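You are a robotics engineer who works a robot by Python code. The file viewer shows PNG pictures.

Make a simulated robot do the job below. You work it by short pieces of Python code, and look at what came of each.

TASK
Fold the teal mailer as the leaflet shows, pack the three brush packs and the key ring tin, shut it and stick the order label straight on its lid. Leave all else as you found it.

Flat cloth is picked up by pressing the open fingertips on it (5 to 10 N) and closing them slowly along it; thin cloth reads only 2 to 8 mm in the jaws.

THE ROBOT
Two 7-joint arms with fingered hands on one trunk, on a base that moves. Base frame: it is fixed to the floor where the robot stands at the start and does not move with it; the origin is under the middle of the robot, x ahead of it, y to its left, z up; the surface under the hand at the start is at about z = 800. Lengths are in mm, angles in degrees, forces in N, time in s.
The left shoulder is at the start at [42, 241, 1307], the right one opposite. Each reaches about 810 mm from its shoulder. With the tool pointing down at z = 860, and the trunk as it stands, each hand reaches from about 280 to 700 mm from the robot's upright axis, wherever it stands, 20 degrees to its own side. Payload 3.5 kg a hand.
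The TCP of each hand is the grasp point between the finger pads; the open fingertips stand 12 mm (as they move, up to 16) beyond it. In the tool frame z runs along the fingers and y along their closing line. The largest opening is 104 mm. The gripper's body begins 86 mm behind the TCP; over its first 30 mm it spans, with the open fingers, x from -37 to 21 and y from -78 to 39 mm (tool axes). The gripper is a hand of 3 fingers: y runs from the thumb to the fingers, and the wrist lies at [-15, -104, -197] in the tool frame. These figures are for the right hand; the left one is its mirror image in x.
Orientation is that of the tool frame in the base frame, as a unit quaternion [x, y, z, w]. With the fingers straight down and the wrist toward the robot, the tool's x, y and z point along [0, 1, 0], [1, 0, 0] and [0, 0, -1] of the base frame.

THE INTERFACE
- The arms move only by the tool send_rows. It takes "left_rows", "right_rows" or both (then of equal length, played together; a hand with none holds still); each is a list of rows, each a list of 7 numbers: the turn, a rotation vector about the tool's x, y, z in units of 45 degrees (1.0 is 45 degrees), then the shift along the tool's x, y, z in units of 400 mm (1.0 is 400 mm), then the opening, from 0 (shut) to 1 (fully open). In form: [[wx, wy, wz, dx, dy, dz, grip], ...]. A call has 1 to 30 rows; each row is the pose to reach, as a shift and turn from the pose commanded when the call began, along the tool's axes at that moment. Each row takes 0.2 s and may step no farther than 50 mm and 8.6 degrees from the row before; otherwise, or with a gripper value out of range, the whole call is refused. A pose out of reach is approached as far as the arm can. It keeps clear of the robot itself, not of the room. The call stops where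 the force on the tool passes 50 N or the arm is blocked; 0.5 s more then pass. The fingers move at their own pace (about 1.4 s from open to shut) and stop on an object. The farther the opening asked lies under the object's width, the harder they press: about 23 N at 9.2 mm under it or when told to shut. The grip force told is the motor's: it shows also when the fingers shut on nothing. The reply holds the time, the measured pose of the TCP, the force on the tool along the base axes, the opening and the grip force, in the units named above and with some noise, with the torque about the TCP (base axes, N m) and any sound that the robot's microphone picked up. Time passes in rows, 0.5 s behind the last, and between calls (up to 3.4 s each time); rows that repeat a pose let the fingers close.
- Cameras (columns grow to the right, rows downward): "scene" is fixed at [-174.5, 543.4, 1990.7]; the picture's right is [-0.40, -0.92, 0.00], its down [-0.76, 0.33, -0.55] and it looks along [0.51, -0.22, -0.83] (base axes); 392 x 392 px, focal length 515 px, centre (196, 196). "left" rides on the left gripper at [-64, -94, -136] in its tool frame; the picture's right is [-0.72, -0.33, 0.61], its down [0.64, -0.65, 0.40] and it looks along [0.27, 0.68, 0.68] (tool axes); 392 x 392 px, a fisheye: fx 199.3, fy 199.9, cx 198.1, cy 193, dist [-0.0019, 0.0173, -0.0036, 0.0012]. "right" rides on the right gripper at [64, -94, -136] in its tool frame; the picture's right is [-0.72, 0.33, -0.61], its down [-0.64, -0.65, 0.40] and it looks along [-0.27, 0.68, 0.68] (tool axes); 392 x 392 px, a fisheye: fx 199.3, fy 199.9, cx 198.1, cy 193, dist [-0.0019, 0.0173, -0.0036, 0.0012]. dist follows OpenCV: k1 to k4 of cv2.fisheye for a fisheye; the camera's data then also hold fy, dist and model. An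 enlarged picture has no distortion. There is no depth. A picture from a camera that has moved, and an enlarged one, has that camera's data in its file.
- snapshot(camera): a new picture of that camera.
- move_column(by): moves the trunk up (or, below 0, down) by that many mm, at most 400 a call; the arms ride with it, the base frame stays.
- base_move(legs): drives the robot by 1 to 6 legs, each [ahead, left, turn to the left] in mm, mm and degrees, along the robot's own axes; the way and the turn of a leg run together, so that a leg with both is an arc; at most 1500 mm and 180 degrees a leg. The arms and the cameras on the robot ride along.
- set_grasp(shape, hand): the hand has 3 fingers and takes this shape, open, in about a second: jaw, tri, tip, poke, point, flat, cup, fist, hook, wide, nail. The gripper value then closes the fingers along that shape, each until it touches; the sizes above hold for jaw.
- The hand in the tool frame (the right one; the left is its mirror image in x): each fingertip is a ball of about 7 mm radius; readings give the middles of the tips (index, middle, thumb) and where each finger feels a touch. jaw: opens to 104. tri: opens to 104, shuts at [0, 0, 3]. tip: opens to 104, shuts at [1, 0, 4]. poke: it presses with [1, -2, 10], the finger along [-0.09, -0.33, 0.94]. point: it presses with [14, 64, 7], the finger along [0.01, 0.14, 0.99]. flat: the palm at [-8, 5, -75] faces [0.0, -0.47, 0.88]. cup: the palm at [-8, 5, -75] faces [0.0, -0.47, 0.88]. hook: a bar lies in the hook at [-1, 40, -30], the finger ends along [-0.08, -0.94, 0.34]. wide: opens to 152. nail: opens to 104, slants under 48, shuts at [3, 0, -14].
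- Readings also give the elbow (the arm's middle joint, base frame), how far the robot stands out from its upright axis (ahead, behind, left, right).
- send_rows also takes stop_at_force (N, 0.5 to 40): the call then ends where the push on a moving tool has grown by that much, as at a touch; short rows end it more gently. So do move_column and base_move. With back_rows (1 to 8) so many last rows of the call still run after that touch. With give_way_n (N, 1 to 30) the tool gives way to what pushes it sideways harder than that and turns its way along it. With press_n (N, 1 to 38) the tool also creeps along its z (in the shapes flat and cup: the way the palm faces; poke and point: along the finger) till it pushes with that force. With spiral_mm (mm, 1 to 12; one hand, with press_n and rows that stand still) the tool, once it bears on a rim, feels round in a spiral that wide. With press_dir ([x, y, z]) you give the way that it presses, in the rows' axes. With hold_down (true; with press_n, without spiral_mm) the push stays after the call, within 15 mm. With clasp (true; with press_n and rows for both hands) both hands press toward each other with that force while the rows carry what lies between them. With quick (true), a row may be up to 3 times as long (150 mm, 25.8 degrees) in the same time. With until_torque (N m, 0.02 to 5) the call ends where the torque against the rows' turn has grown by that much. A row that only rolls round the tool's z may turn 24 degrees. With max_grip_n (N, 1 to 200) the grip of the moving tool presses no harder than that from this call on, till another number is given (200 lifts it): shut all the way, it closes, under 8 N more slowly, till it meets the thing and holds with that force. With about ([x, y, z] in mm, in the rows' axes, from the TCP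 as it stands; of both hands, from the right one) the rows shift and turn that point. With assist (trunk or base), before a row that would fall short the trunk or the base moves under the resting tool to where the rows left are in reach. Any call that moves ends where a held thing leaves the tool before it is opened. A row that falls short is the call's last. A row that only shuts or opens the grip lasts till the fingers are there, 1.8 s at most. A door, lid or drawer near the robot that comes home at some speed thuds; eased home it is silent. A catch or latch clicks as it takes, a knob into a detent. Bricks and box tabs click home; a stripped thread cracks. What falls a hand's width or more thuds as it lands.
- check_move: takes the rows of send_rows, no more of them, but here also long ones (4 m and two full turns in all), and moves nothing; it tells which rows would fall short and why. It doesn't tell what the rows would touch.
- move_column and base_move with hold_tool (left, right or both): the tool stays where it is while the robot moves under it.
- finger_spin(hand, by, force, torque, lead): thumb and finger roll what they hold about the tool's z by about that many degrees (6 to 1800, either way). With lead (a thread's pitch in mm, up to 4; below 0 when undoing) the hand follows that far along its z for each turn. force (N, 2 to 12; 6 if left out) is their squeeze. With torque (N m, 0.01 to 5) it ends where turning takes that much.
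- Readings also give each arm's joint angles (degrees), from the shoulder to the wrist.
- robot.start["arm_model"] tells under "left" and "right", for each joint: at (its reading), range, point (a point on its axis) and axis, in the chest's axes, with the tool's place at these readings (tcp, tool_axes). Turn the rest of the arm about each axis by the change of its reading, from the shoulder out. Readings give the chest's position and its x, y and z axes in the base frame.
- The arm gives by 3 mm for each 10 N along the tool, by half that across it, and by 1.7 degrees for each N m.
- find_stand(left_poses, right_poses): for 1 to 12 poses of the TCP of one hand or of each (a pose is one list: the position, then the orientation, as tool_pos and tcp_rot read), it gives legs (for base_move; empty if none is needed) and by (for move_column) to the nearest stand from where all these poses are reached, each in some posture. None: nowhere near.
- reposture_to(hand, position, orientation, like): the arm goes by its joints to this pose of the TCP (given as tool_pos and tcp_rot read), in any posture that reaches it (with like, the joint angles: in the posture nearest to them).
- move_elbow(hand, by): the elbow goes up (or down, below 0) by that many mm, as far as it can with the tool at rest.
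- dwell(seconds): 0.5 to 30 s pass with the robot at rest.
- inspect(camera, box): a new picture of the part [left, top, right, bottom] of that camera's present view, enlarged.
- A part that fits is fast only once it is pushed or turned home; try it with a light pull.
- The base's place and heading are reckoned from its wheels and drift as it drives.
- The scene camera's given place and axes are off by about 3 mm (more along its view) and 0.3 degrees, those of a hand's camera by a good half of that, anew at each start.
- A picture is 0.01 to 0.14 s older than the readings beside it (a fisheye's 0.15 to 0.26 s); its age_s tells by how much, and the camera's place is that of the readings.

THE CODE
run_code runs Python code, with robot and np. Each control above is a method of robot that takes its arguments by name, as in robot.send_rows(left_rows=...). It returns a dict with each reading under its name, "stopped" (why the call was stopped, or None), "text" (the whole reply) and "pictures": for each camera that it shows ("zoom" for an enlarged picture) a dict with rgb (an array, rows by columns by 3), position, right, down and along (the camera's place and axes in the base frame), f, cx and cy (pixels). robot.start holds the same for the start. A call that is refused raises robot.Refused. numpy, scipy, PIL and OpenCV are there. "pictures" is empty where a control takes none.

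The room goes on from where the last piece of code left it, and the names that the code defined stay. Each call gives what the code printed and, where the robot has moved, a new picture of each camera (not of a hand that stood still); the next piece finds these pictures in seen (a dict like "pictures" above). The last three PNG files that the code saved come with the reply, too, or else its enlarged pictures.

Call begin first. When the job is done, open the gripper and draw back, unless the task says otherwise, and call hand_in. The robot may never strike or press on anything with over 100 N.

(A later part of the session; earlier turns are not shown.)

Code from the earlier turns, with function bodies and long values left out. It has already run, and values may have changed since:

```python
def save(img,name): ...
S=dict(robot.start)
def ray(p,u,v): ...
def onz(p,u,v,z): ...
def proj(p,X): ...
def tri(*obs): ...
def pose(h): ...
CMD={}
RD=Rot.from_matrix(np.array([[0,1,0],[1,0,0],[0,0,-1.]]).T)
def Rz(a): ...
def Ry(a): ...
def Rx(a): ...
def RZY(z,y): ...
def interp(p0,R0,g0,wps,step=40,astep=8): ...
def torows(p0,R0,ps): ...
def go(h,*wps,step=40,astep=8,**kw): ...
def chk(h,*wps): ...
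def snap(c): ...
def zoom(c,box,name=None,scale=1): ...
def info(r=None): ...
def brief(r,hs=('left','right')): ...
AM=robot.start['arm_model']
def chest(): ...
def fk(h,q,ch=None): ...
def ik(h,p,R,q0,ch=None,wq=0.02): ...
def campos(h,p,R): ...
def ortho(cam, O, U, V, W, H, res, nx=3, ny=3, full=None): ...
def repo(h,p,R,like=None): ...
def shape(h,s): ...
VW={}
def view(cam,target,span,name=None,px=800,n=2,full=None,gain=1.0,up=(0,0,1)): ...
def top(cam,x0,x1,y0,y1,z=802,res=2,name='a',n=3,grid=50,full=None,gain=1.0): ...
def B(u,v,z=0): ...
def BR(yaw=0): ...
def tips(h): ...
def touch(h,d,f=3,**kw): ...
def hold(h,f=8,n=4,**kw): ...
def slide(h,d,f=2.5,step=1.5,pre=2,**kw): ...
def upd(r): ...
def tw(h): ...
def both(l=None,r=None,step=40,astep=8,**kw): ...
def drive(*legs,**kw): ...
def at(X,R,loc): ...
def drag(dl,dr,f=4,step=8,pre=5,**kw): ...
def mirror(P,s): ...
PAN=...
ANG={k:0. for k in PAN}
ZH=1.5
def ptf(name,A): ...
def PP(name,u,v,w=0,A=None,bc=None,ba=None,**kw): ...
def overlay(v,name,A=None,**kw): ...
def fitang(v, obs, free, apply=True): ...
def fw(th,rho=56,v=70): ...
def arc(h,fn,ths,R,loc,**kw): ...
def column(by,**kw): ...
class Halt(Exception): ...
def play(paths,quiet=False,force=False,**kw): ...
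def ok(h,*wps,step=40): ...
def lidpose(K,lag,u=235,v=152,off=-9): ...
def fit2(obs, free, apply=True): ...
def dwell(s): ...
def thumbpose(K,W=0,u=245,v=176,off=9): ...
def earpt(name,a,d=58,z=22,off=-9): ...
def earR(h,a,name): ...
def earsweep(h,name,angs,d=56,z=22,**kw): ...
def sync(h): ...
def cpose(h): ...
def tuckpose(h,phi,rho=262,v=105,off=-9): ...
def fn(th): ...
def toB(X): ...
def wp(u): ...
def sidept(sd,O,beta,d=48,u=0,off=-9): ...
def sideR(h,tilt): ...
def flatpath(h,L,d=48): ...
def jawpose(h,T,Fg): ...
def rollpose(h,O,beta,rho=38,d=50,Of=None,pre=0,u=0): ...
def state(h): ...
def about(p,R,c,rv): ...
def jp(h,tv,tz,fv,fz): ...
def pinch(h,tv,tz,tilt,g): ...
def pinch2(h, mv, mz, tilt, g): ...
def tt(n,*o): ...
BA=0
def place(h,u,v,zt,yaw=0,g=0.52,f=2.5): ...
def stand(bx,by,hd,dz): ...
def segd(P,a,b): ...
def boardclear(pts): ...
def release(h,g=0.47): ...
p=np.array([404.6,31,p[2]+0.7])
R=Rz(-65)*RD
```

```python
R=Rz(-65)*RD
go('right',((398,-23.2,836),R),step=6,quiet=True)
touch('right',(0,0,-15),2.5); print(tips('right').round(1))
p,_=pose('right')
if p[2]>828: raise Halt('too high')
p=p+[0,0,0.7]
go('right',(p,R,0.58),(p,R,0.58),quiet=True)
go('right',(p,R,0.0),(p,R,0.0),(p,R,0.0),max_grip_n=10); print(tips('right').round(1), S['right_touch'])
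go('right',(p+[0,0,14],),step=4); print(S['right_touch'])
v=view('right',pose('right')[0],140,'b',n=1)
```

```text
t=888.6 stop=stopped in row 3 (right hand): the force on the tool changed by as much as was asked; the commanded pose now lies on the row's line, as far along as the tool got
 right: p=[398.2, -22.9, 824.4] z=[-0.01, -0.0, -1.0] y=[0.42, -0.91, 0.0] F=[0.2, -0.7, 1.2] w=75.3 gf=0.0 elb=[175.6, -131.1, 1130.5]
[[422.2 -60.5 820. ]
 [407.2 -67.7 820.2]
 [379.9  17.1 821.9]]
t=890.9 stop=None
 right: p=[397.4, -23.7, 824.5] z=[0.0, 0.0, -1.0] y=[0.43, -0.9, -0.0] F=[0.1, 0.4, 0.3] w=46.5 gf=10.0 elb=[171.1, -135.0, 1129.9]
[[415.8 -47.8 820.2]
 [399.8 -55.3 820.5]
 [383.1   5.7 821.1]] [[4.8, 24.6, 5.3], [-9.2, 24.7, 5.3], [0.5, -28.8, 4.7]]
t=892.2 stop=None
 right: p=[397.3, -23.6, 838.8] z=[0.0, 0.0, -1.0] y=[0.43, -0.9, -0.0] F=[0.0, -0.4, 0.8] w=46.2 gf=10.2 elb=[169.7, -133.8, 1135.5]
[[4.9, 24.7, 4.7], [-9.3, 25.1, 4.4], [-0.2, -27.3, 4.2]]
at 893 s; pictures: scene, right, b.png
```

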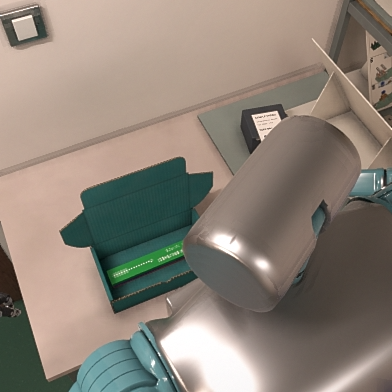

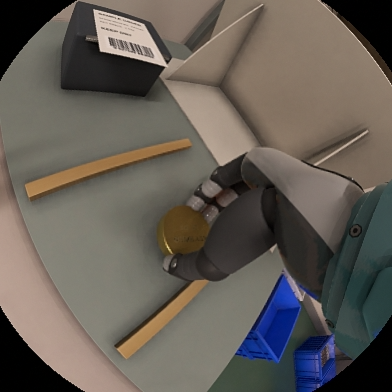

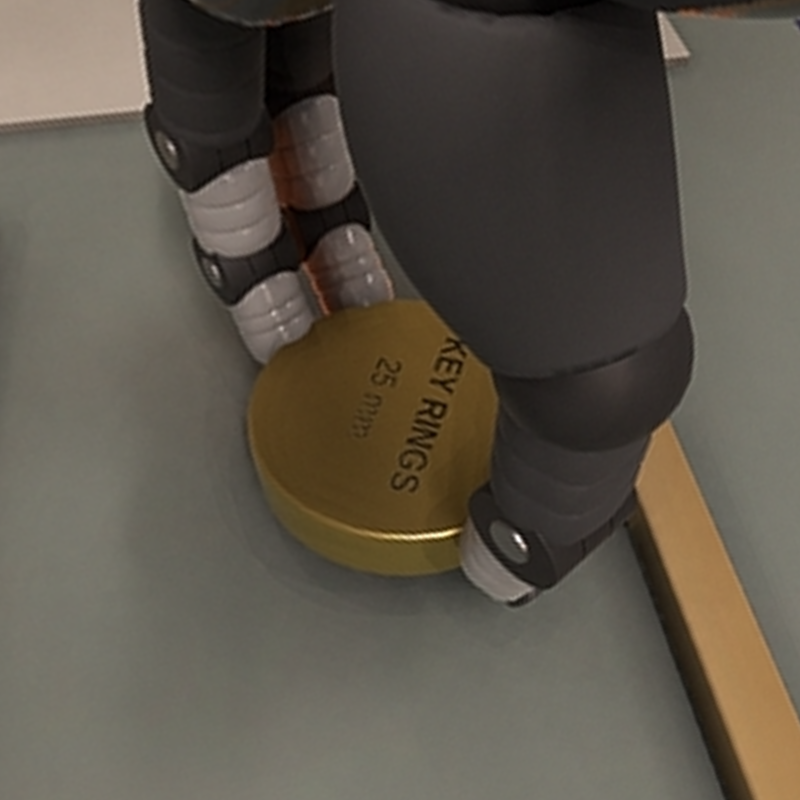

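```python
go('right',((397,-15,890),Rz(-60)*RD),((385,60,920),Rz(-30)*RD),((375,160,925),RD),((385,400,905),RD),step=25,astep=6); info()
top('right',290,490,240,560,z=836,res=3,name='a')
```

```text
t=899.8 stop=None
 right: p=[384.7, 400.1, 908.5] z=[0.01, 0.0, -1.0] y=[1.0, 0.0, 0.01] F=[-0.4, 0.4, -0.1] w=47.0 gf=10.3 elb=[254.1, 105.4, 1075.3]
    left_joint angles: [-20.4, 52.4, 36.8, 122.7, -92.4, 84.6, 141.7]
    left_elbow: [-72.6, 800.5, 1147.8]
    right_joint angles: [38.7, 5.7, -75.5, 98.8, -1.3, -97.3, 81.8]
    right_elbow: [254.1, 105.4, 1075.3]
    right joints allow a turn about the tool's z of: [30.0, -200.0]
    trunk travel left (down, up): [-411.0, 343.0]
    robot x, y, heading: [-0.4, 314.9, 8.0]
    stands out: [457.0, 240.0, 562.0, 305.0]
    chest position: [19.5, 321.1, 1317.3]
at 900 s; pictures: scene, right, a.png
```

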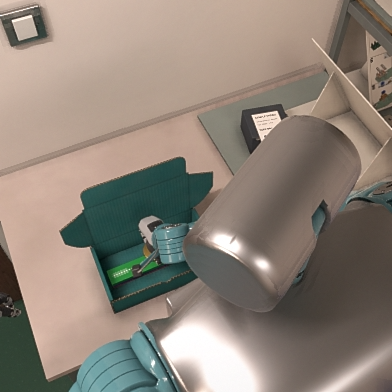

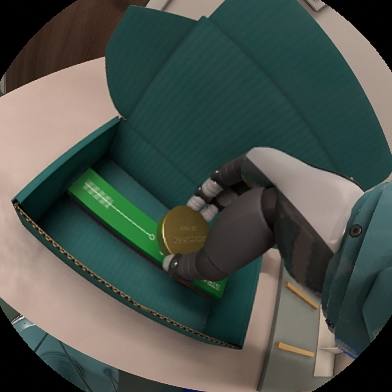

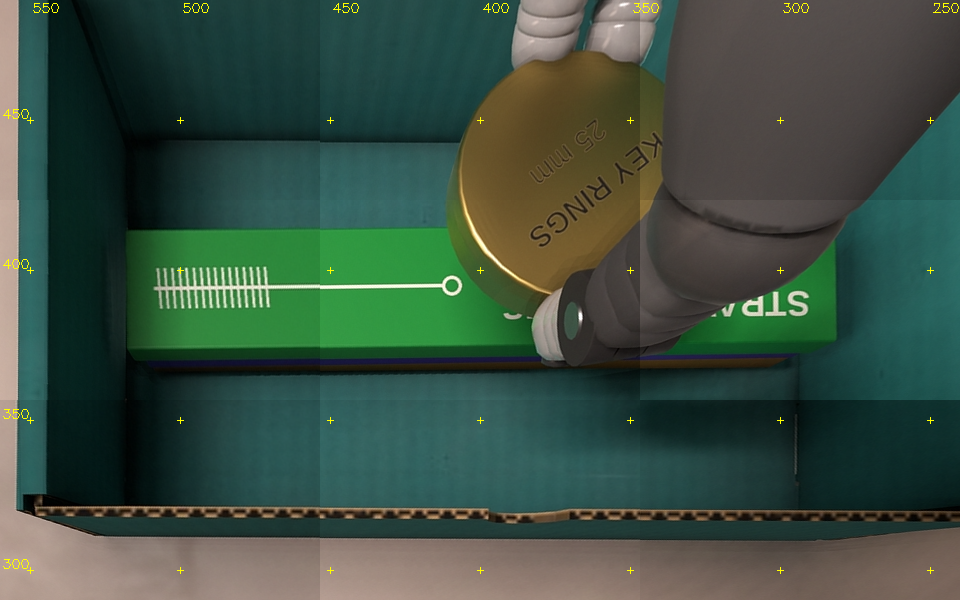

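```python
CMD.clear()
p=place('right',6.5,2.5,849,yaw=0)
release('right',g=0.6)
go('right',(B(-20,-60,140),RD),quiet=True)
top('right',290,490,240,560,z=847,res=3,name='a')
v=view('left',B(0,0,110),480,'b'); overlay(v,'b',ANG); print(ANG)
```

```text
t=905.1 stop=None
 right: p=[395.2, 401.1, 859.2] z=[0.0, 0.01, -1.0] y=[1.0, 0.0, 0.0] F=[-0.8, 0.4, -0.6] w=47.0 gf=10.7 elb=[240.7, 108.8, 1066.7]
t=906.6 stop=stopped in row 4 (right hand): the force on the tool changed by as much as was asked; the commanded pose now lies on the row's line, as far along as the tool got
 right: p=[395.3, 400.5, 847.5] z=[0.0, 0.01, -1.0] y=[1.0, 0.0, 0.0] F=[-0.1, -0.3, 0.5] w=47.0 gf=9.9 elb=[240.8, 112.7, 1064.2]
{'base': 0.0, 'F': np.float64(89.52257168952693), 'K': 86, 'L': -1, 'T': 0.0, 'Fel': 90, 'Kel': 90, 'Ol': 90, 'Sl': 90, 'Il': 90, 'Wl': 11, 'Fer': 90, 'Ker': 90, 'Or': 90, 'Sr': 90, 'Ir': 90, 'Wr': 0.0}
at 913 s; pictures: scene, right, a.png, b.png
```

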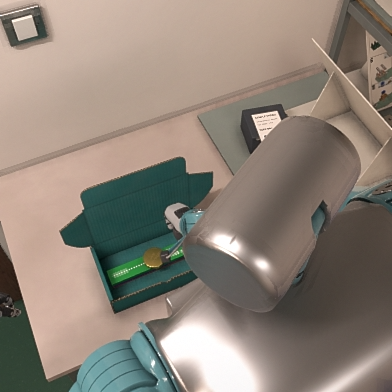

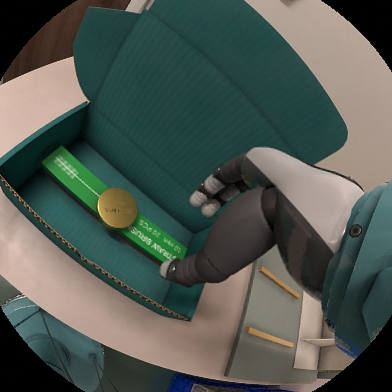

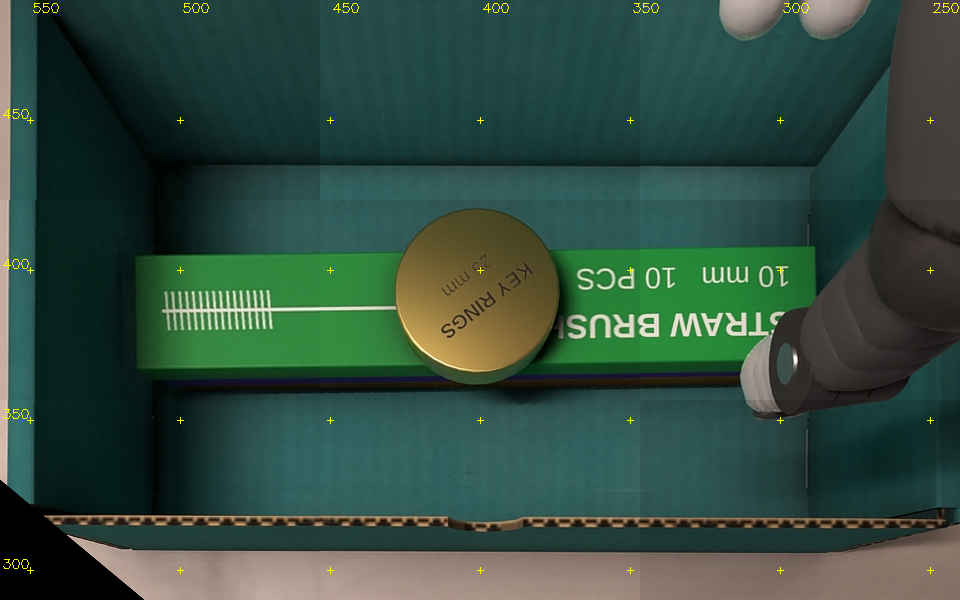

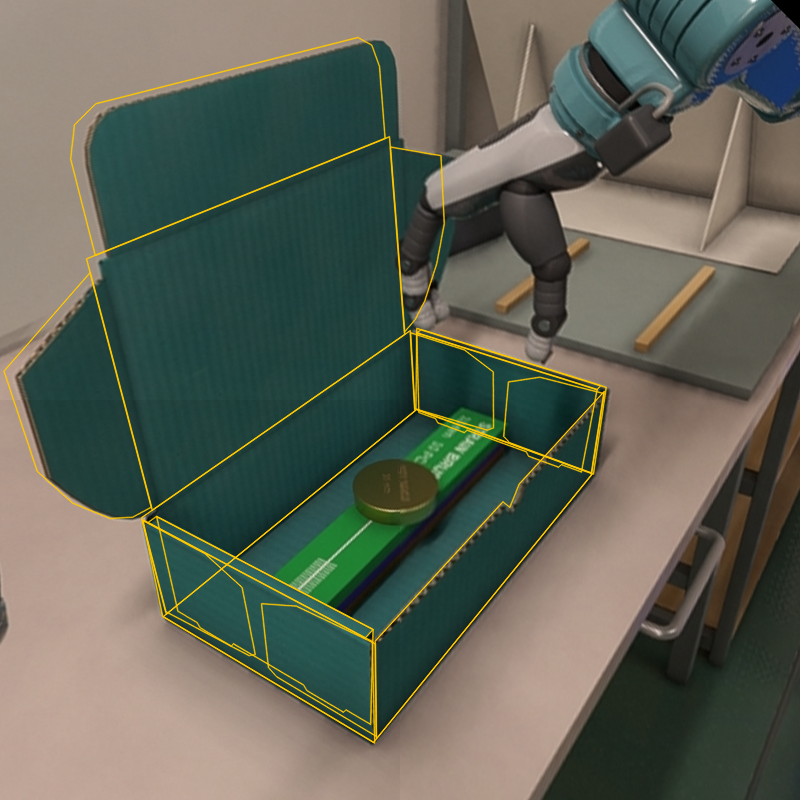

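```python
go('right',((340,230,980),RD,0.6),step=35,quiet=True)
b=np.array(S['robot x, y, heading'])
d=Rz(-b[2]).apply([-40-b[0],398-b[1],0])
drive([d[0],d[1],0],[0,0,0-b[2]]); info()
v=view('left',B(30,0,130),480,'b'); overlay(v,'b',ANG)
v=view('right',B(60,0,130),480,'a'); overlay(v,'a',ANG)
v=view('scene',B(30,0,130),480,'c'); overlay(v,'c',ANG)
```

```text
t=918.1 stop=None
 left: p=[272.5, 792.6, 1053.3] z=[0.01, -0.0, -1.0] y=[0.64, -0.76, 0.01] F=[0.9, 0.0, 0.5] w=97.9 gf=0.1 elb=[-46.1, 888.7, 1153.1]
 right: p=[287.6, 267.9, 981.1] z=[-0.01, -0.0, -1.0] y=[0.99, -0.14, -0.01] F=[0.2, -0.2, 0.3] w=61.4 gf=0.0 elb=[142.3, 4.3, 1097.5]
[-39.9, 405.7, -0.3]
    left_joint angles: [-20.4, 52.4, 36.9, 122.7, -92.3, 84.6, 141.7]
    left_elbow: [-46.1, 888.7, 1153.1]
    right_joint angles: [33.9, 36.1, -67.6, 140.2, 6.4, -109.2, 79.9]
    right_elbow: [142.3, 4.3, 1097.5]
    trunk travel left (down, up): [-411.0, 343.0]
    robot x, y, heading: [-39.9, 405.7, -0.3]
    stands out: [396.0, 240.0, 561.0, 466.0]
    chest position: [-18.9, 400.9, 1316.1]
at 921 s; pictures: scene, right, left, b.png, a.png, c.png
```

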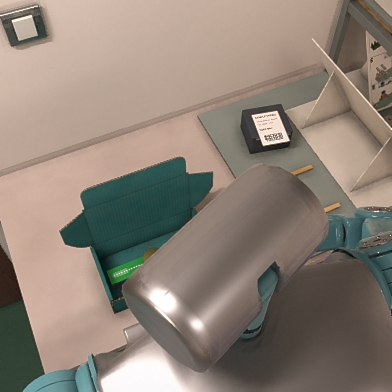

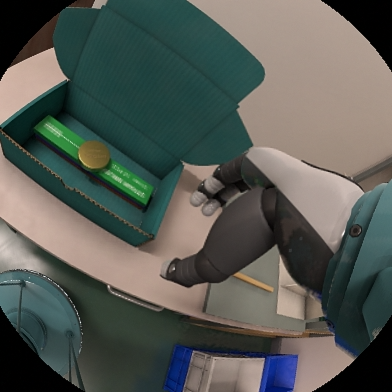

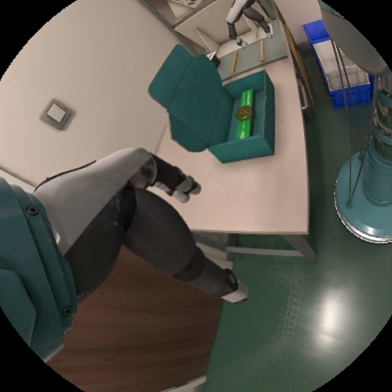

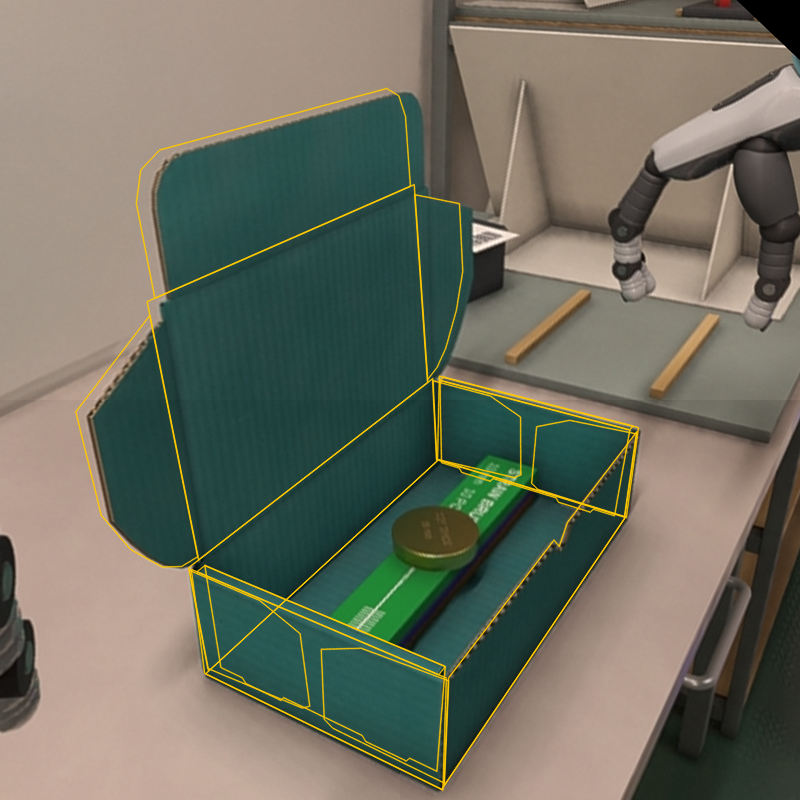

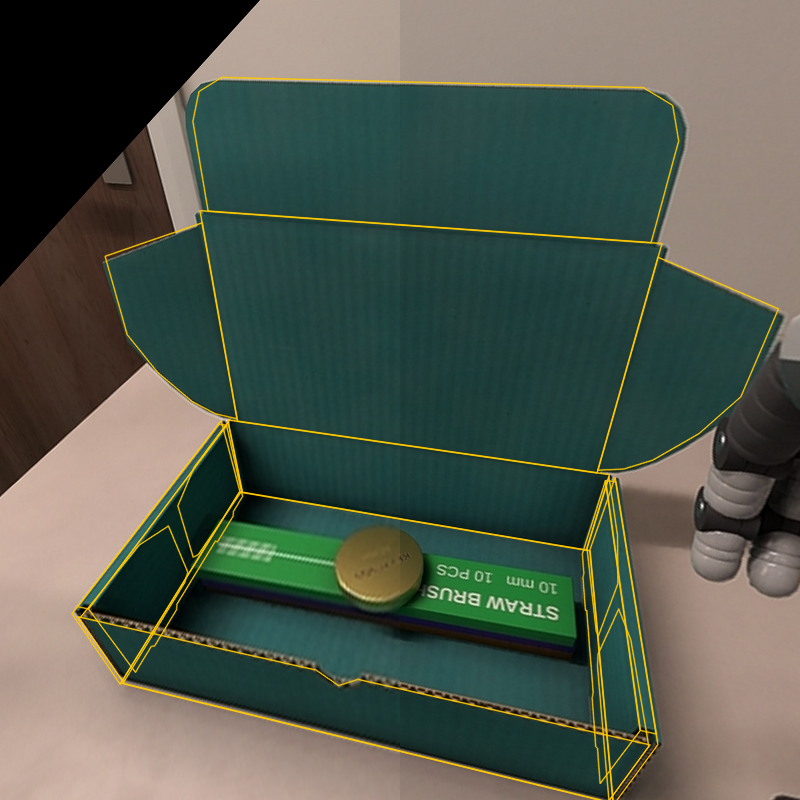

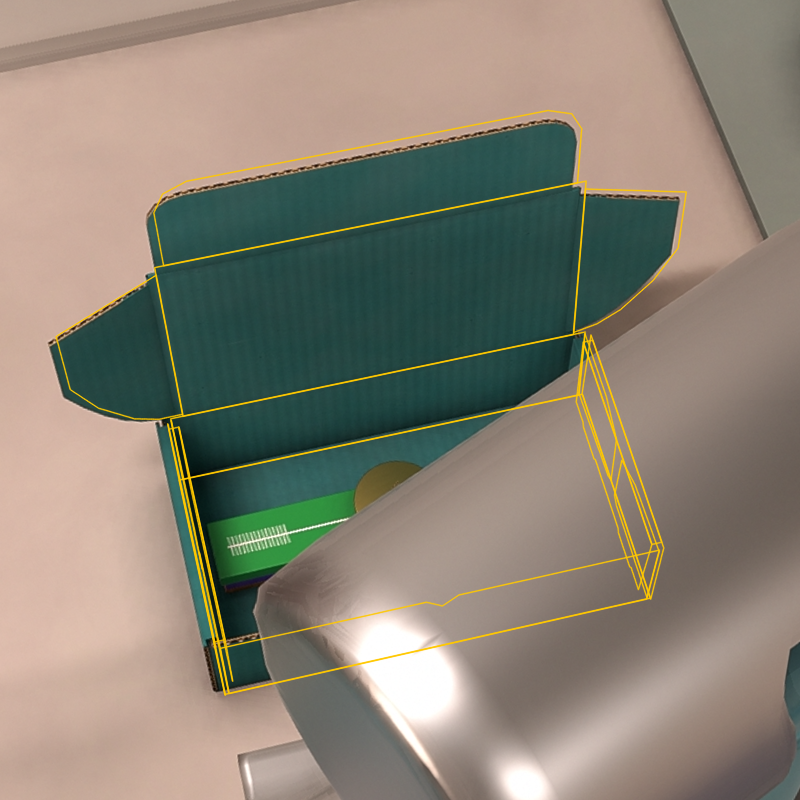

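```python
for k in('L','T','Wl','Wr'): print(k,PAN[k][1:3],np.array(PAN[k][3]).tolist())
Wl=np.array(PAN['Wl'][3]); 
il=np.argmax(Wl[:,0]+3*Wl[:,1]); wl=Wl[il]; print(wl)
fit2({'b':[('L',301,127.7,163,306),('L',301,-127.7,424,191),('Wl',wl[0],wl[1],90,417),('Wr',wl[0],-wl[1],472,209),('K',149.8,127.7,197,562),('T',366.5,-107,402,93)],
      'a':[('L',301,127.7,197,216),('L',301,-127.7,667,248),('Wl',wl[0],wl[1],103,259),('Wr',wl[0],-wl[1],784,315),('K',149.8,-127.7,600,474),('T',366.5,-107,650,87)]},['K','L','T','Wl','Wr'])
overlay(VW['b'],'b',ANG); overlay(VW['a'],'a',ANG)
print(PP('Wr',220,-180,-8.5),PP('Wr',220,-180,0), ZH)
```

```text
L ((149.8, 0), (0, -1)) [[149.8, -127.7], [299.5, -127.7], [299.5, 127.7], [149.8, 127.7]]
T ((299.5, 0), (0, -1)) [[299.5, -122.5], [346.0, -122.5], [360.0, -116.0], [366.5, -102.0], [366.5, 102.0], [360.0, 116.0], [346.0, 122.5], [299.5, 122.5]]
Wl ((0, 127.7), (1, 0)) [[152.0, 127.7], [156.0, 143.0], [166.0, 158.0], [190.0, 178.0], [218.0, 191.7], [271.0, 191.7], [292.5, 127.7]]
Wr ((0, -127.7), (-1, 0)) [[152.0, -127.7], [156.0, -143.0], [166.0, -158.0], [190.0, -178.0], [218.0, -191.7], [271.0, -191.7], [292.5, -127.7]]
[271.  191.7]
{'K': 84.3, 'L': 3.9, 'T': -4.7, 'Wl': 10.5, 'Wr': 2.4} res [1.1 2.  1.2 1.  1.1 0.7 1.5 1.6 1.9 0.4 1.4 3. ] cam [-0.3  0.1  0.2  0.4  1.8  1.1  0.3 -0.3  0.2 -0.4 -1.4 -0.4]
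[483.2 218.2 943.6] [474.7 218.5 943.9] 1.5
at 921 s; pictures: b.png, a.png
```

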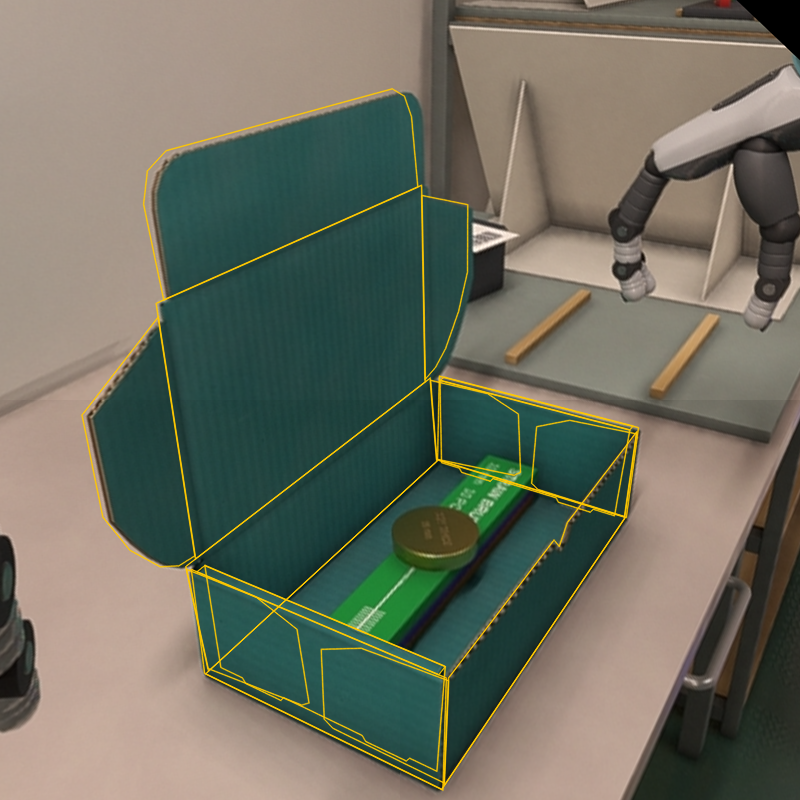

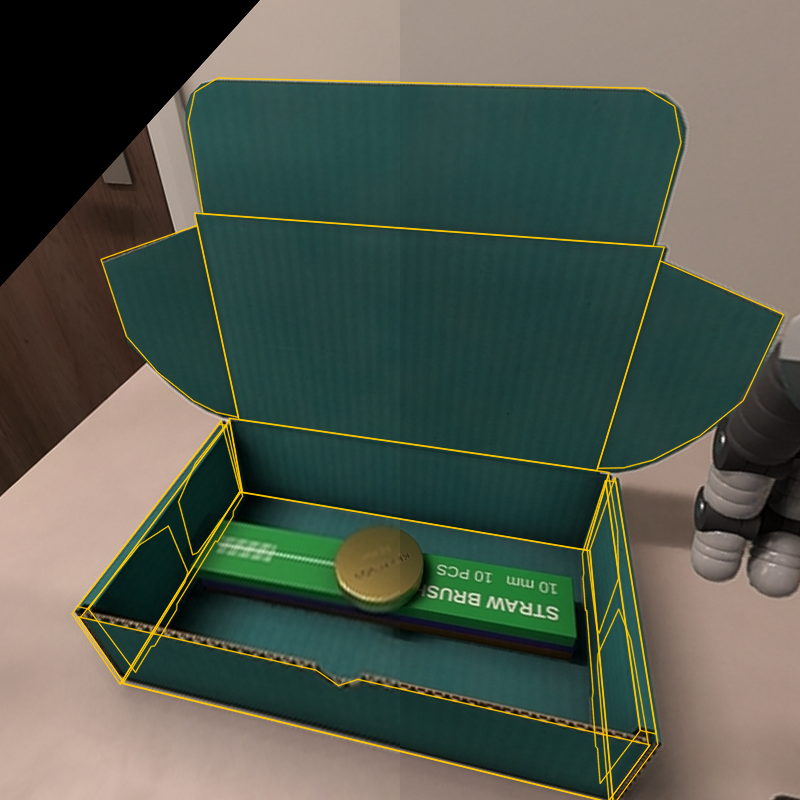

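```python
ANG.update(K=86,L=2.2,T=0)
repo('left',(290,740,1040),RD,like=[20,35,30,120,-10,-95,-60])
go('left',(B(-30,120,160),RD,0.68),(B(4,68,110),),step=35); info()
shape('right','point')
v=view('left',B(4,40,20),300,'a')
```

```text
Traceback (most recent call last):
  File "code150", line 2, in <module>
    repo('left',(290,740,1040),RD,like=[20,35,30,120,-10,-95,-60])
    ~~~~^^^^^^^^^^^^^^^^^^^^^^^^^^^^^^^^^^^^^^^^^^^^^^^^^^^^^^^^^^
  File "code18", line 6, in repo
    r=upd(robot.reposture_to(**kw)); LAST['r']=r; CMD[h]=None; brief(r,(h,)); print('   ',r[h+'_joint angles']); return r
          ~~~~~~~~~~~~~~~~~~^^^^^^
Refused: it found no way there; nothing moved
at 923 s; pictures: scene
```

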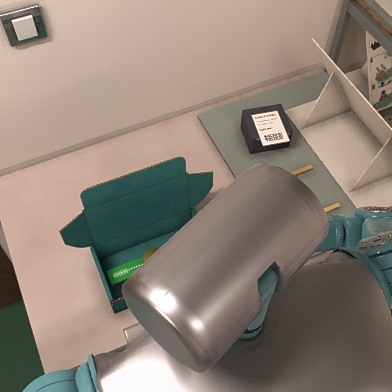

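```python
print(AM['left']['range'])
def wingpose(h,th,r=50,hh=62,al=None,inc=20,loc=None,off=8.5):
    s=1 if h=='left' else -1; pan='Wl' if s>0 else 'Wr'
    if al is None: al=float(np.clip(5+(th-35)*0.36,5,40))
    X=PP(pan,149.8+hh,s*(127.7+r),-off,**{pan:th})
    R=Rz(BA+s*al)*RZY([0,-s*np.cos(np.radians(inc)),-np.sin(np.radians(inc))],[1,0,0])
    loc=np.array([-s*14.3,63.3,0.4]) if loc is None else loc
    return at(X,R,loc),R
q=np.array(S['left_joint angles'],float)
for p,R in [(B(-30,120,160),RD),(B(4,68,110),RD),(B(4,68,15),RD),(B(-30,200,200),RD),wingpose('left',0),wingpose('left',60),wingpose('left',130)]:
    q,e1,e2=ik('left',p,R,q); print(np.round(p),np.round(q),round(e1,1),round(e2,1),np.round(fk('left',q)[2][3]))
print(ok('left',(B(-30,120,160),RD,0.68),(B(4,68,110),),(B(4,68,15),)))
q=np.array(S['right_joint angles'],float)
for th in(0,45,90,130):
    p,R=wingpose('right',th); q,e1,e2=ik('right',p,R,q); print(np.round(p),np.round(q),round(e1,1),round(e2,1),np.round(fk('right',q)[2][3]))
```

```text
[[-66.0, 170.0], [-23.0, 147.0], [-147.0, 147.0], [2.0, 144.0], [-164.0, 164.0], [-115.0, 115.0], [-172.0, 172.0]]
[360. 518. 960.] [  -2.   -5.    1.  127. -164.   83.  172.] 26.3 19.5 [   3.  614. 1013.]
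[394. 466. 910.] [   2.   -7.   -4.  109. -164.   69.  172.] 27.3 23.1 [  23.  605. 1015.]
[394. 466. 815.] [   1.   -5.   -6.   91. -164.   50.  172.] 21.9 20.5 [  18.  612. 1014.]
[ 360.  598. 1000.] [   4.   -1.    9.  133. -164.   96.  172.] 17.9 12.2 [  33.  638. 1014.]
[419. 576. 922.] [  13.  -12.   39.   85. -121.   82.  165.] 0.0 0.0 [  73.  598. 1024.]
[373. 548. 924.] [  -0.  -23.   38.  102. -121.   76.  166.] 0.0 0.0 [   8.  540. 1030.]
[378. 465. 924.] [ -22.  -23.    1.  105. -119.   19.  172.] 2.6 1.8 [ -92.  525. 1052.]
left hand would fall short: row 6, 7, 8, 9, 10, 11, 12, 13 (row 6: joint 5, 7 at its end (1 is at the shoulder); short by 28.0 mm and 5.0 degrees; another posture of the 
[419. 221. 922.] [ 29.  53. -67.  85.  18.  20. 109.] 0.0 0.0 [  98.  -66. 1139.]
[382. 234. 923.] [ 12.  53. -51.  96.  20.  12. 100.] 0.0 0.0 [  49.  -68. 1122.]
[365. 284. 924.] [-13.  27. -23. 108.   3.  -8.  92.] 0.0 0.0 [ -53.   33. 1045.]
[378. 332. 924.] [-19.  -3. -15. 107. -15. -12.  84.] 0.0 0.0 [ -90.  183. 1027.]
at 925 s; pictures: scene
```

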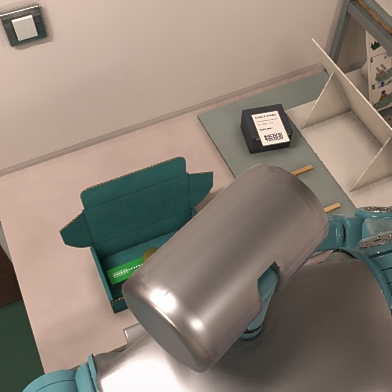

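```python
q0=np.array(S['left_joint angles'],float)
QS=[[-10,45,30,120,-92,30,135],[-5,42,28,120,-50,0,70],[0,40,28,120,-10,-30,10],[15,38,30,122,-5,-90,-40]]
for q in QS:
    p,R,pts=fk('left',np.array(q,float)); print(q,np.round(p),R.as_matrix()[:,2].round(2),R.as_matrix()[:,1].round(2),np.round(pts[3]),np.round(pts[5]))
```

```text
[-10, 45, 30, 120, -92, 30, 135] [ 442.  794. 1199.] [ 0.8 -0.1 -0.6] [ 0.5 -0.4  0.8] [ -20.  865. 1112.] [ 235.  873. 1228.]
[-5, 42, 28, 120, -50, 0, 70] [ 451.  861. 1314.] [ 1.   0.3 -0. ] [ 0.1 -0.4  0.9] [  -3.  853. 1099.] [ 244.  865. 1230.]
[0, 40, 28, 120, -10, -30, 10] [ 446.  966. 1276.] [ 0.7  0.7 -0.2] [ 0.5 -0.3  0.8] [  15.  846. 1092.] [ 250.  863. 1243.]
[15, 38, 30, 122, -5, -90, -40] [ 333. 1041. 1207.] [-0.1  0.9 -0.5] [1.  0.2 0.1] [  74.  838. 1096.] [ 251.  861. 1311.]
at 925 s; pictures: none, as the robot has not moved
```

```python
for q in [[-10,40,35,120,-92,25,125],[-10,35,38,120,-45,0,50],[-5,35,42,120,0,-35,-25]]:
    p,R,pts=fk('left',np.array(q,float)); print(np.round(p))
    try: repo('left',p,R,like=q)
    except robot.Refused as e: print('refused',e)
```

```text
[ 439.  839. 1229.]
t=929.4 stop=None
 left: p=[439.8, 838.4, 1230.0] z=[0.92, 0.03, -0.4] y=[0.38, -0.38, 0.84] F=[-0.8, -1.3, 0.4] w=97.9 gf=0.1 elb=[-55.8, 918.8, 1210.0]
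    [-36.8, 63.3, 37.3, 120.1, -106.3, -5.9, 154.2]
[ 409.  938. 1301.]
t=932.0 stop=None
 left: p=[408.2, 938.0, 1301.5] z=[0.85, 0.53, 0.03] y=[0.26, -0.46, 0.85] F=[-0.5, -1.0, 0.2] w=97.9 gf=0.0 elb=[24.8, 924.5, 1425.4]
    [1.6, 114.6, -43.0, 120.0, -62.2, -86.1, 122.8]
[ 369. 1056. 1256.]
t=935.0 stop=None
 left: p=[367.6, 1056.4, 1255.8] z=[0.37, 0.91, -0.16] y=[0.8, -0.23, 0.55] F=[0.0, 1.3, -0.8] w=97.9 gf=0.0 elb=[-74.8, 921.2, 1235.0]
    [-49.3, 64.2, 50.2, 120.1, -28.5, -47.0, 39.3]
at 935 s; pictures: scene, left
```

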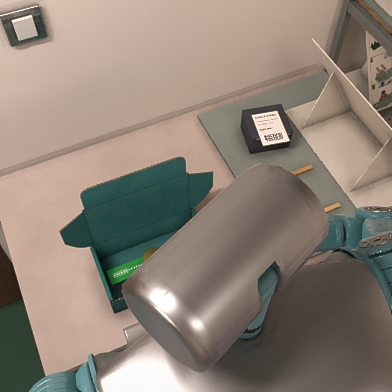

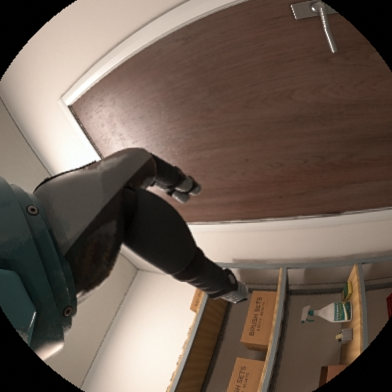

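```python
print(ok('left',((340,780,1050),RD,0.68)))
go('left',((340,780,1050),RD,0.68)); info()
print(ok('left',(B(-40,160,190),RD),(B(-20,90,150),),(B(4,68,110),),(B(4,68,15),)))
go('left',(B(-40,160,190),RD),(B(-20,90,150),),(B(4,68,100),),step=35); info()
shape('right','point')
v=view('right',B(4,40,40),360,'a'); overlay(v,'a',ANG)
```

```text
ok
t=939.8 stop=None
 left: p=[342.6, 778.2, 1050.3] z=[0.0, 0.0, -1.0] y=[1.0, 0.01, 0.0] F=[0.2, 0.4, -0.2] w=69.9 gf=0.1 elb=[0.9, 940.7, 1282.8]
    left_joint angles: [-43.8, 83.1, 33.8, 132.1, 50.4, -56.0, 48.6]
    left_elbow: [0.9, 940.7, 1282.8]
    right_joint angles: [33.8, 36.1, -67.7, 140.0, 6.2, -108.9, 80.0]
    right_elbow: [142.4, 4.6, 1102.1]
    left joints allow a turn about the tool's z of: [210.0, -120.0]
    trunk travel left (down, up): [-411.0, 343.0]
    robot x, y, heading: [-39.9, 405.7, -0.3]
    stands out: [451.0, 240.0, 610.0, 466.0]
    chest position: [-19.2, 402.4, 1317.6]
ok
t=943.5 stop=None
 left: p=[393.5, 467.2, 899.4] z=[0.0, 0.0, -1.0] y=[1.0, -0.0, 0.0] F=[0.3, 0.2, 0.2] w=69.9 gf=0.1 elb=[130.9, 708.4, 1049.3]
    left_joint angles: [26.0, 17.5, -53.9, 106.2, -1.7, -84.0, 55.9]
    left_elbow: [130.9, 708.4, 1049.3]
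    right_joint angles: [33.9, 36.1, -67.6, 140.1, 6.3, -109.1, 79.9]
    right_elbow: [137.4, 5.7, 1098.6]
    left joints allow a turn about the tool's z of: [220.0, -60.0]
    trunk travel left (down, up): [-411.0, 343.0]
    robot x, y, heading: [-39.9, 405.7, -0.3]
    stands out: [503.0, 240.0, 377.0, 466.0]
    chest position: [-18.9, 402.4, 1317.9]
right point [[12.7, 64.0, -1.1], [-10.2, -8.0, -54.6], [19.0, 32.9, -26.1]] 96.0
at 945 s; pictures: scene, right, left, a.png
```

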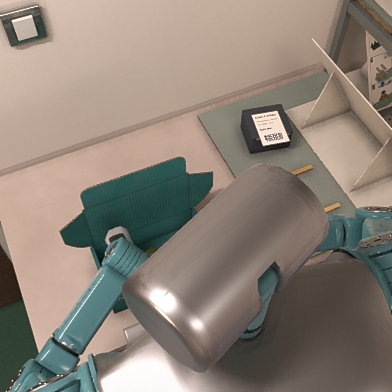

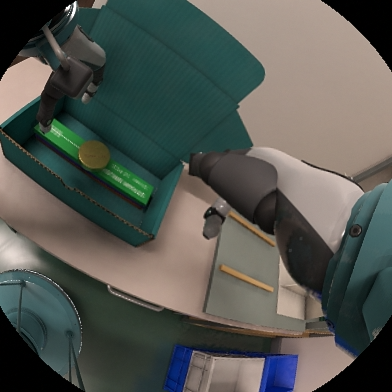

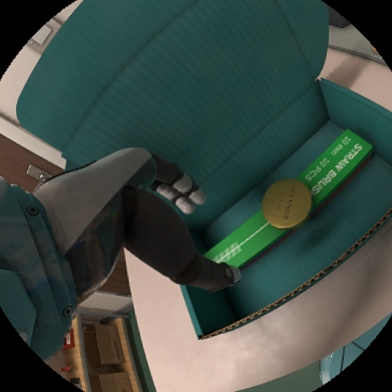

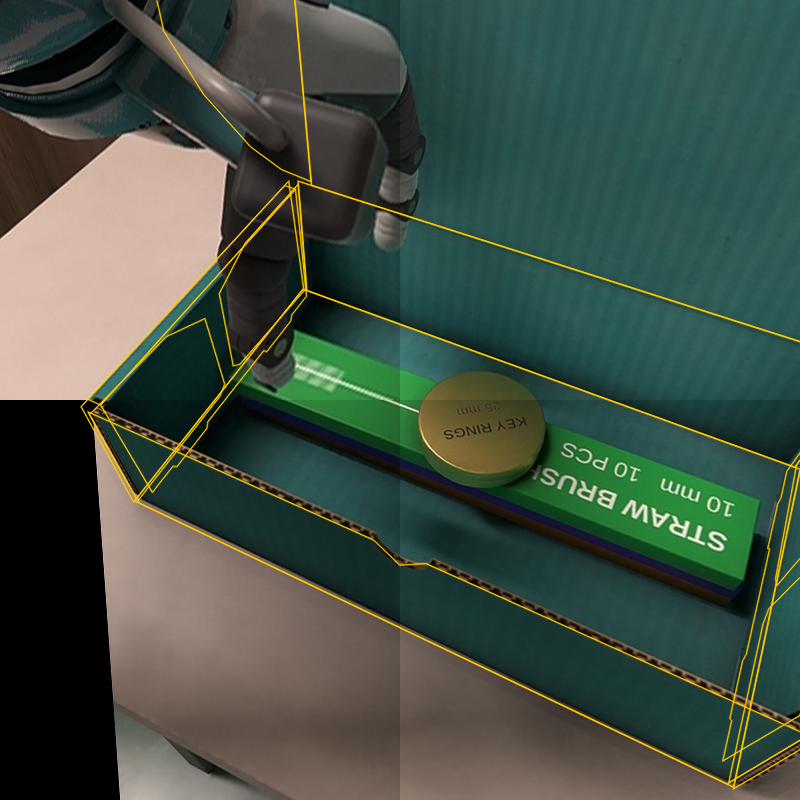

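```python
p0,R0=wingpose('right',2,off=14)
print(ok('right',((320,170,1000),),(p0+[0,-60,10],R0),(p0,)))
go('right',((320,170,1000),),(p0+[0,-60,10],R0),quiet=True)
go('right',(p0+[0,-25,0],),(p0,),step=12); info(); print(tips('right').round(1))
go('left',(B(4,68,28),),step=15,stop_at_force=3,quiet=True)
touch('left',(0,0,-16),3,quiet=True)
hold('left',18); print(tips('left').round(1))
v=view('left',B(60,-140,130),300,'a'); overlay(v,'a',ANG)
v=view('right',B(60,-140,130),300,'b'); overlay(v,'b',ANG)
```

```text
ok
t=950.0 stop=None
 right: p=[424.0, 220.2, 921.9] z=[0.08, 0.94, -0.34] y=[1.0, -0.08, 0.0] F=[0.9, -0.4, 0.4] w=96.0 gf=0.0 elb=[154.8, -67.5, 1187.0]
    left_joint angles: [26.0, 17.6, -53.9, 106.3, -1.7, -84.0, 55.9]
    left_elbow: [133.1, 709.0, 1050.7]
    right_joint angles: [56.0, 53.7, -106.9, 83.4, 60.9, 31.6, 81.2]
    right_elbow: [154.8, -67.5, 1187.0]
    right joints allow a turn about the tool's z of: [150.0, -60.0]
    trunk travel left (down, up): [-411.0, 343.0]
    robot x, y, heading: [-39.9, 405.7, -0.3]
    stands out: [535.0, 240.0, 377.0, 536.0]
    chest position: [-18.9, 400.8, 1316.6]
[[486.9 219.2 935.3]
 [411.8 163.7 933.3]
 [453.1 198.2 948.3]]
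  >stopped in row 4 (left hand): the force on the tool changed by as much as was asked; the commanded pose now lies on the row's line, as far along as the tool got
t=956.2 stop=None
 left: p=[393.8, 466.7, 813.6] z=[0.01, -0.0, -1.0] y=[1.0, -0.01, 0.01] F=[-0.5, 2.0, 18.9] w=72.0 gf=0.1 elb=[112.9, 699.0, 1040.2]
[[437.5 460.4 809.9]
 [435.  478.3 810.6]
 [348.7 467.3 810.2]]
at 956 s; pictures: scene, right, left, a.png, b.png
```

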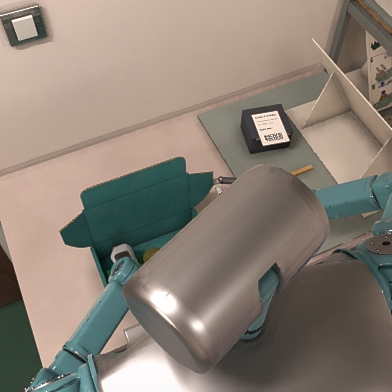

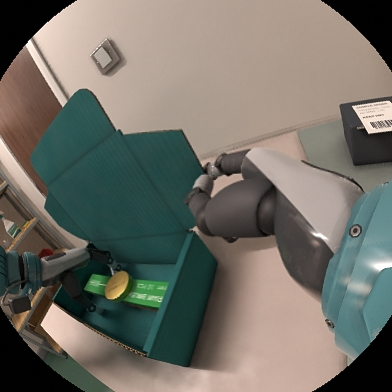

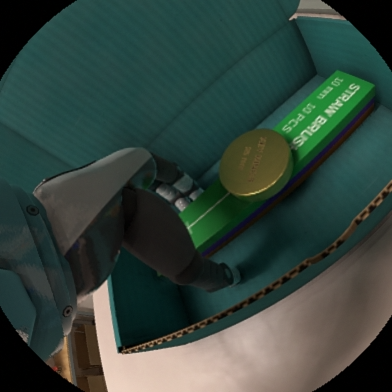

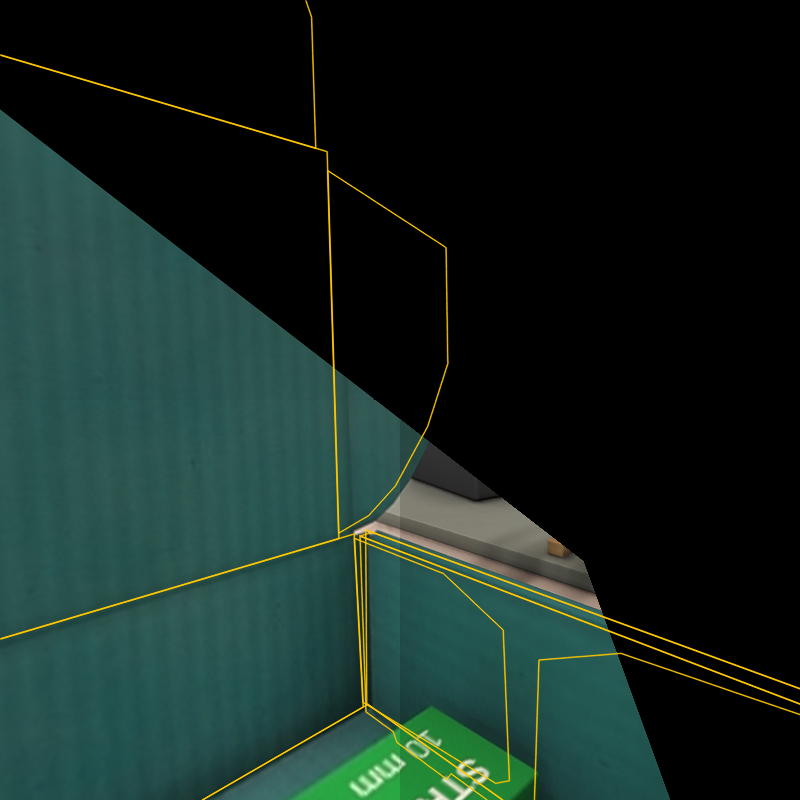

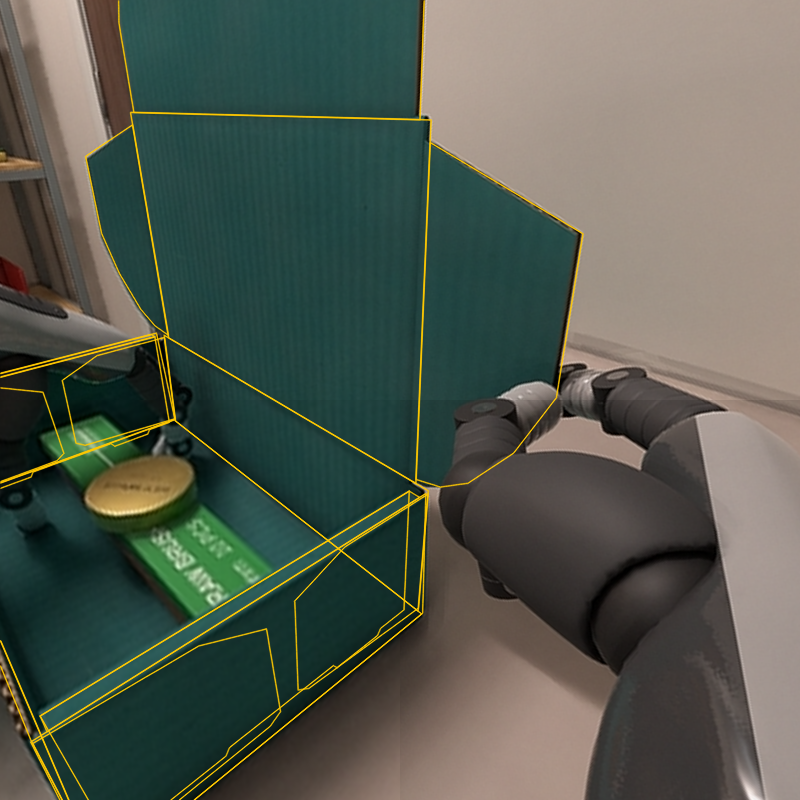

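```python
go('right',*[wingpose('right',t,r=51) for t in range(4,61,4)])
v=view('right',B(60,-140,130),300,'b'); overlay(v,'b',dict(ANG,Wr=60))
v=view('scene',B(60,-100,130),300,'a'); overlay(v,'a',dict(ANG,Wr=60)); print(S['right_touch'],S['left_wrist_force'])
```

```text
t=959.6 stop=None
 right: p=[371.1, 245.0, 925.1] z=[0.23, 0.91, -0.34] y=[0.97, -0.24, -0.0] F=[1.0, -3.1, -1.4] w=96.0 gf=0.0 elb=[101.6, -84.2, 1167.6]
[[14.4, 56.9, 3.6], None, None] [0.7, 2.0, 17.8]
at 960 s; pictures: scene, right, b.png, a.png
```

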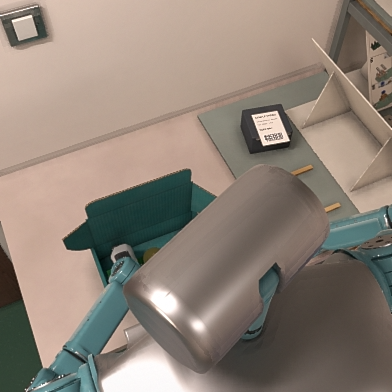

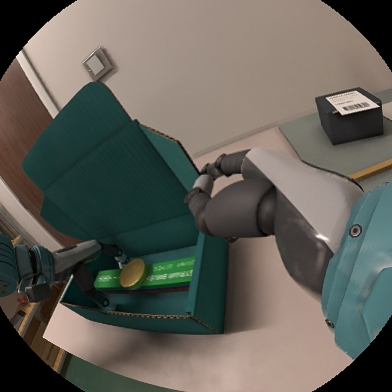

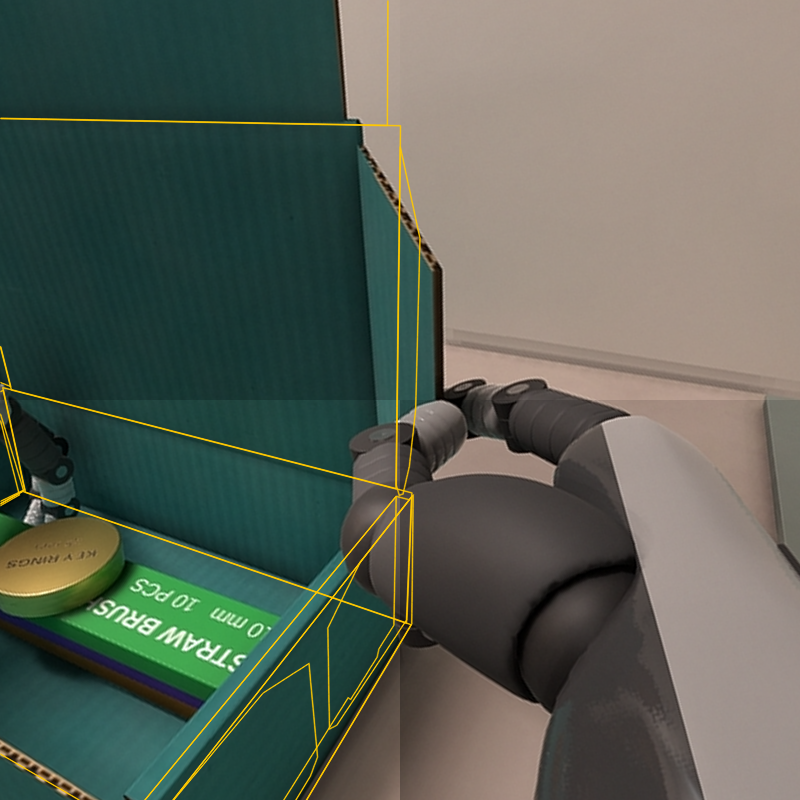

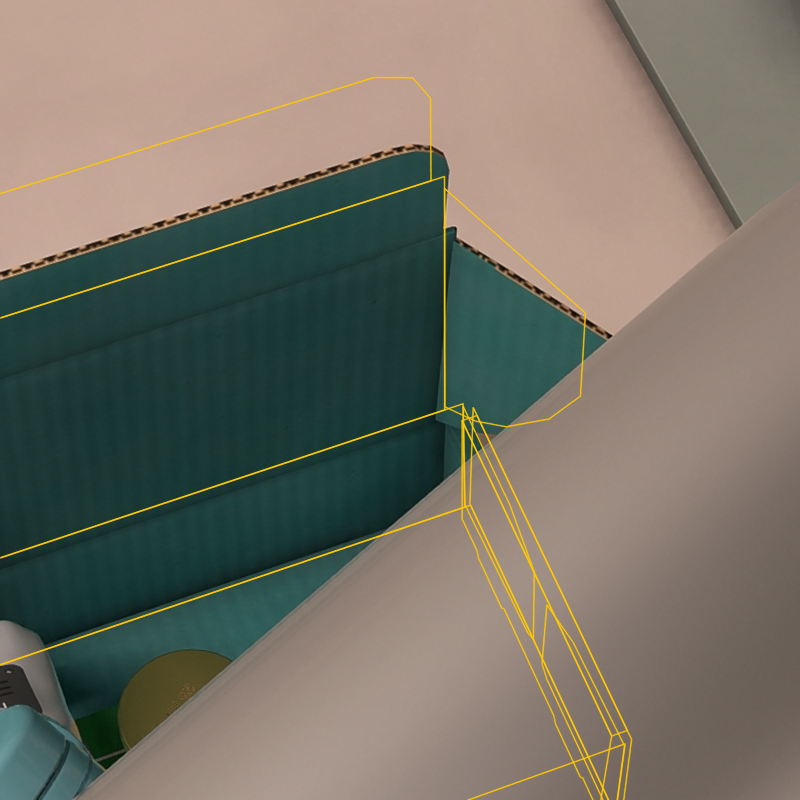

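```python
go('right',*[wingpose('right',t,r=np.interp(t,[60,85],[51,47])) for t in range(64,101,4)])
v=view('right',B(60,-140,130),300,'b'); overlay(v,'b',dict(ANG,Wr=100))
v=view('scene',B(60,-100,130),300,'a'); overlay(v,'a',dict(ANG,Wr=100)); print(S['right_touch'],S['left_wrist_force'])
```

```text
t=961.9 stop=None
 right: p=[368.1, 294.1, 925.7] z=[0.45, 0.83, -0.34] y=[0.88, -0.48, 0.0] F=[0.5, -2.6, 1.1] w=0.0 gf=0.1 elb=[104.9, -48.9, 1123.2]
[[16.2, 61.0, 4.7], None, None] [-1.0, 1.3, 17.6]
at 962 s; pictures: scene, right, b.png, a.png
```

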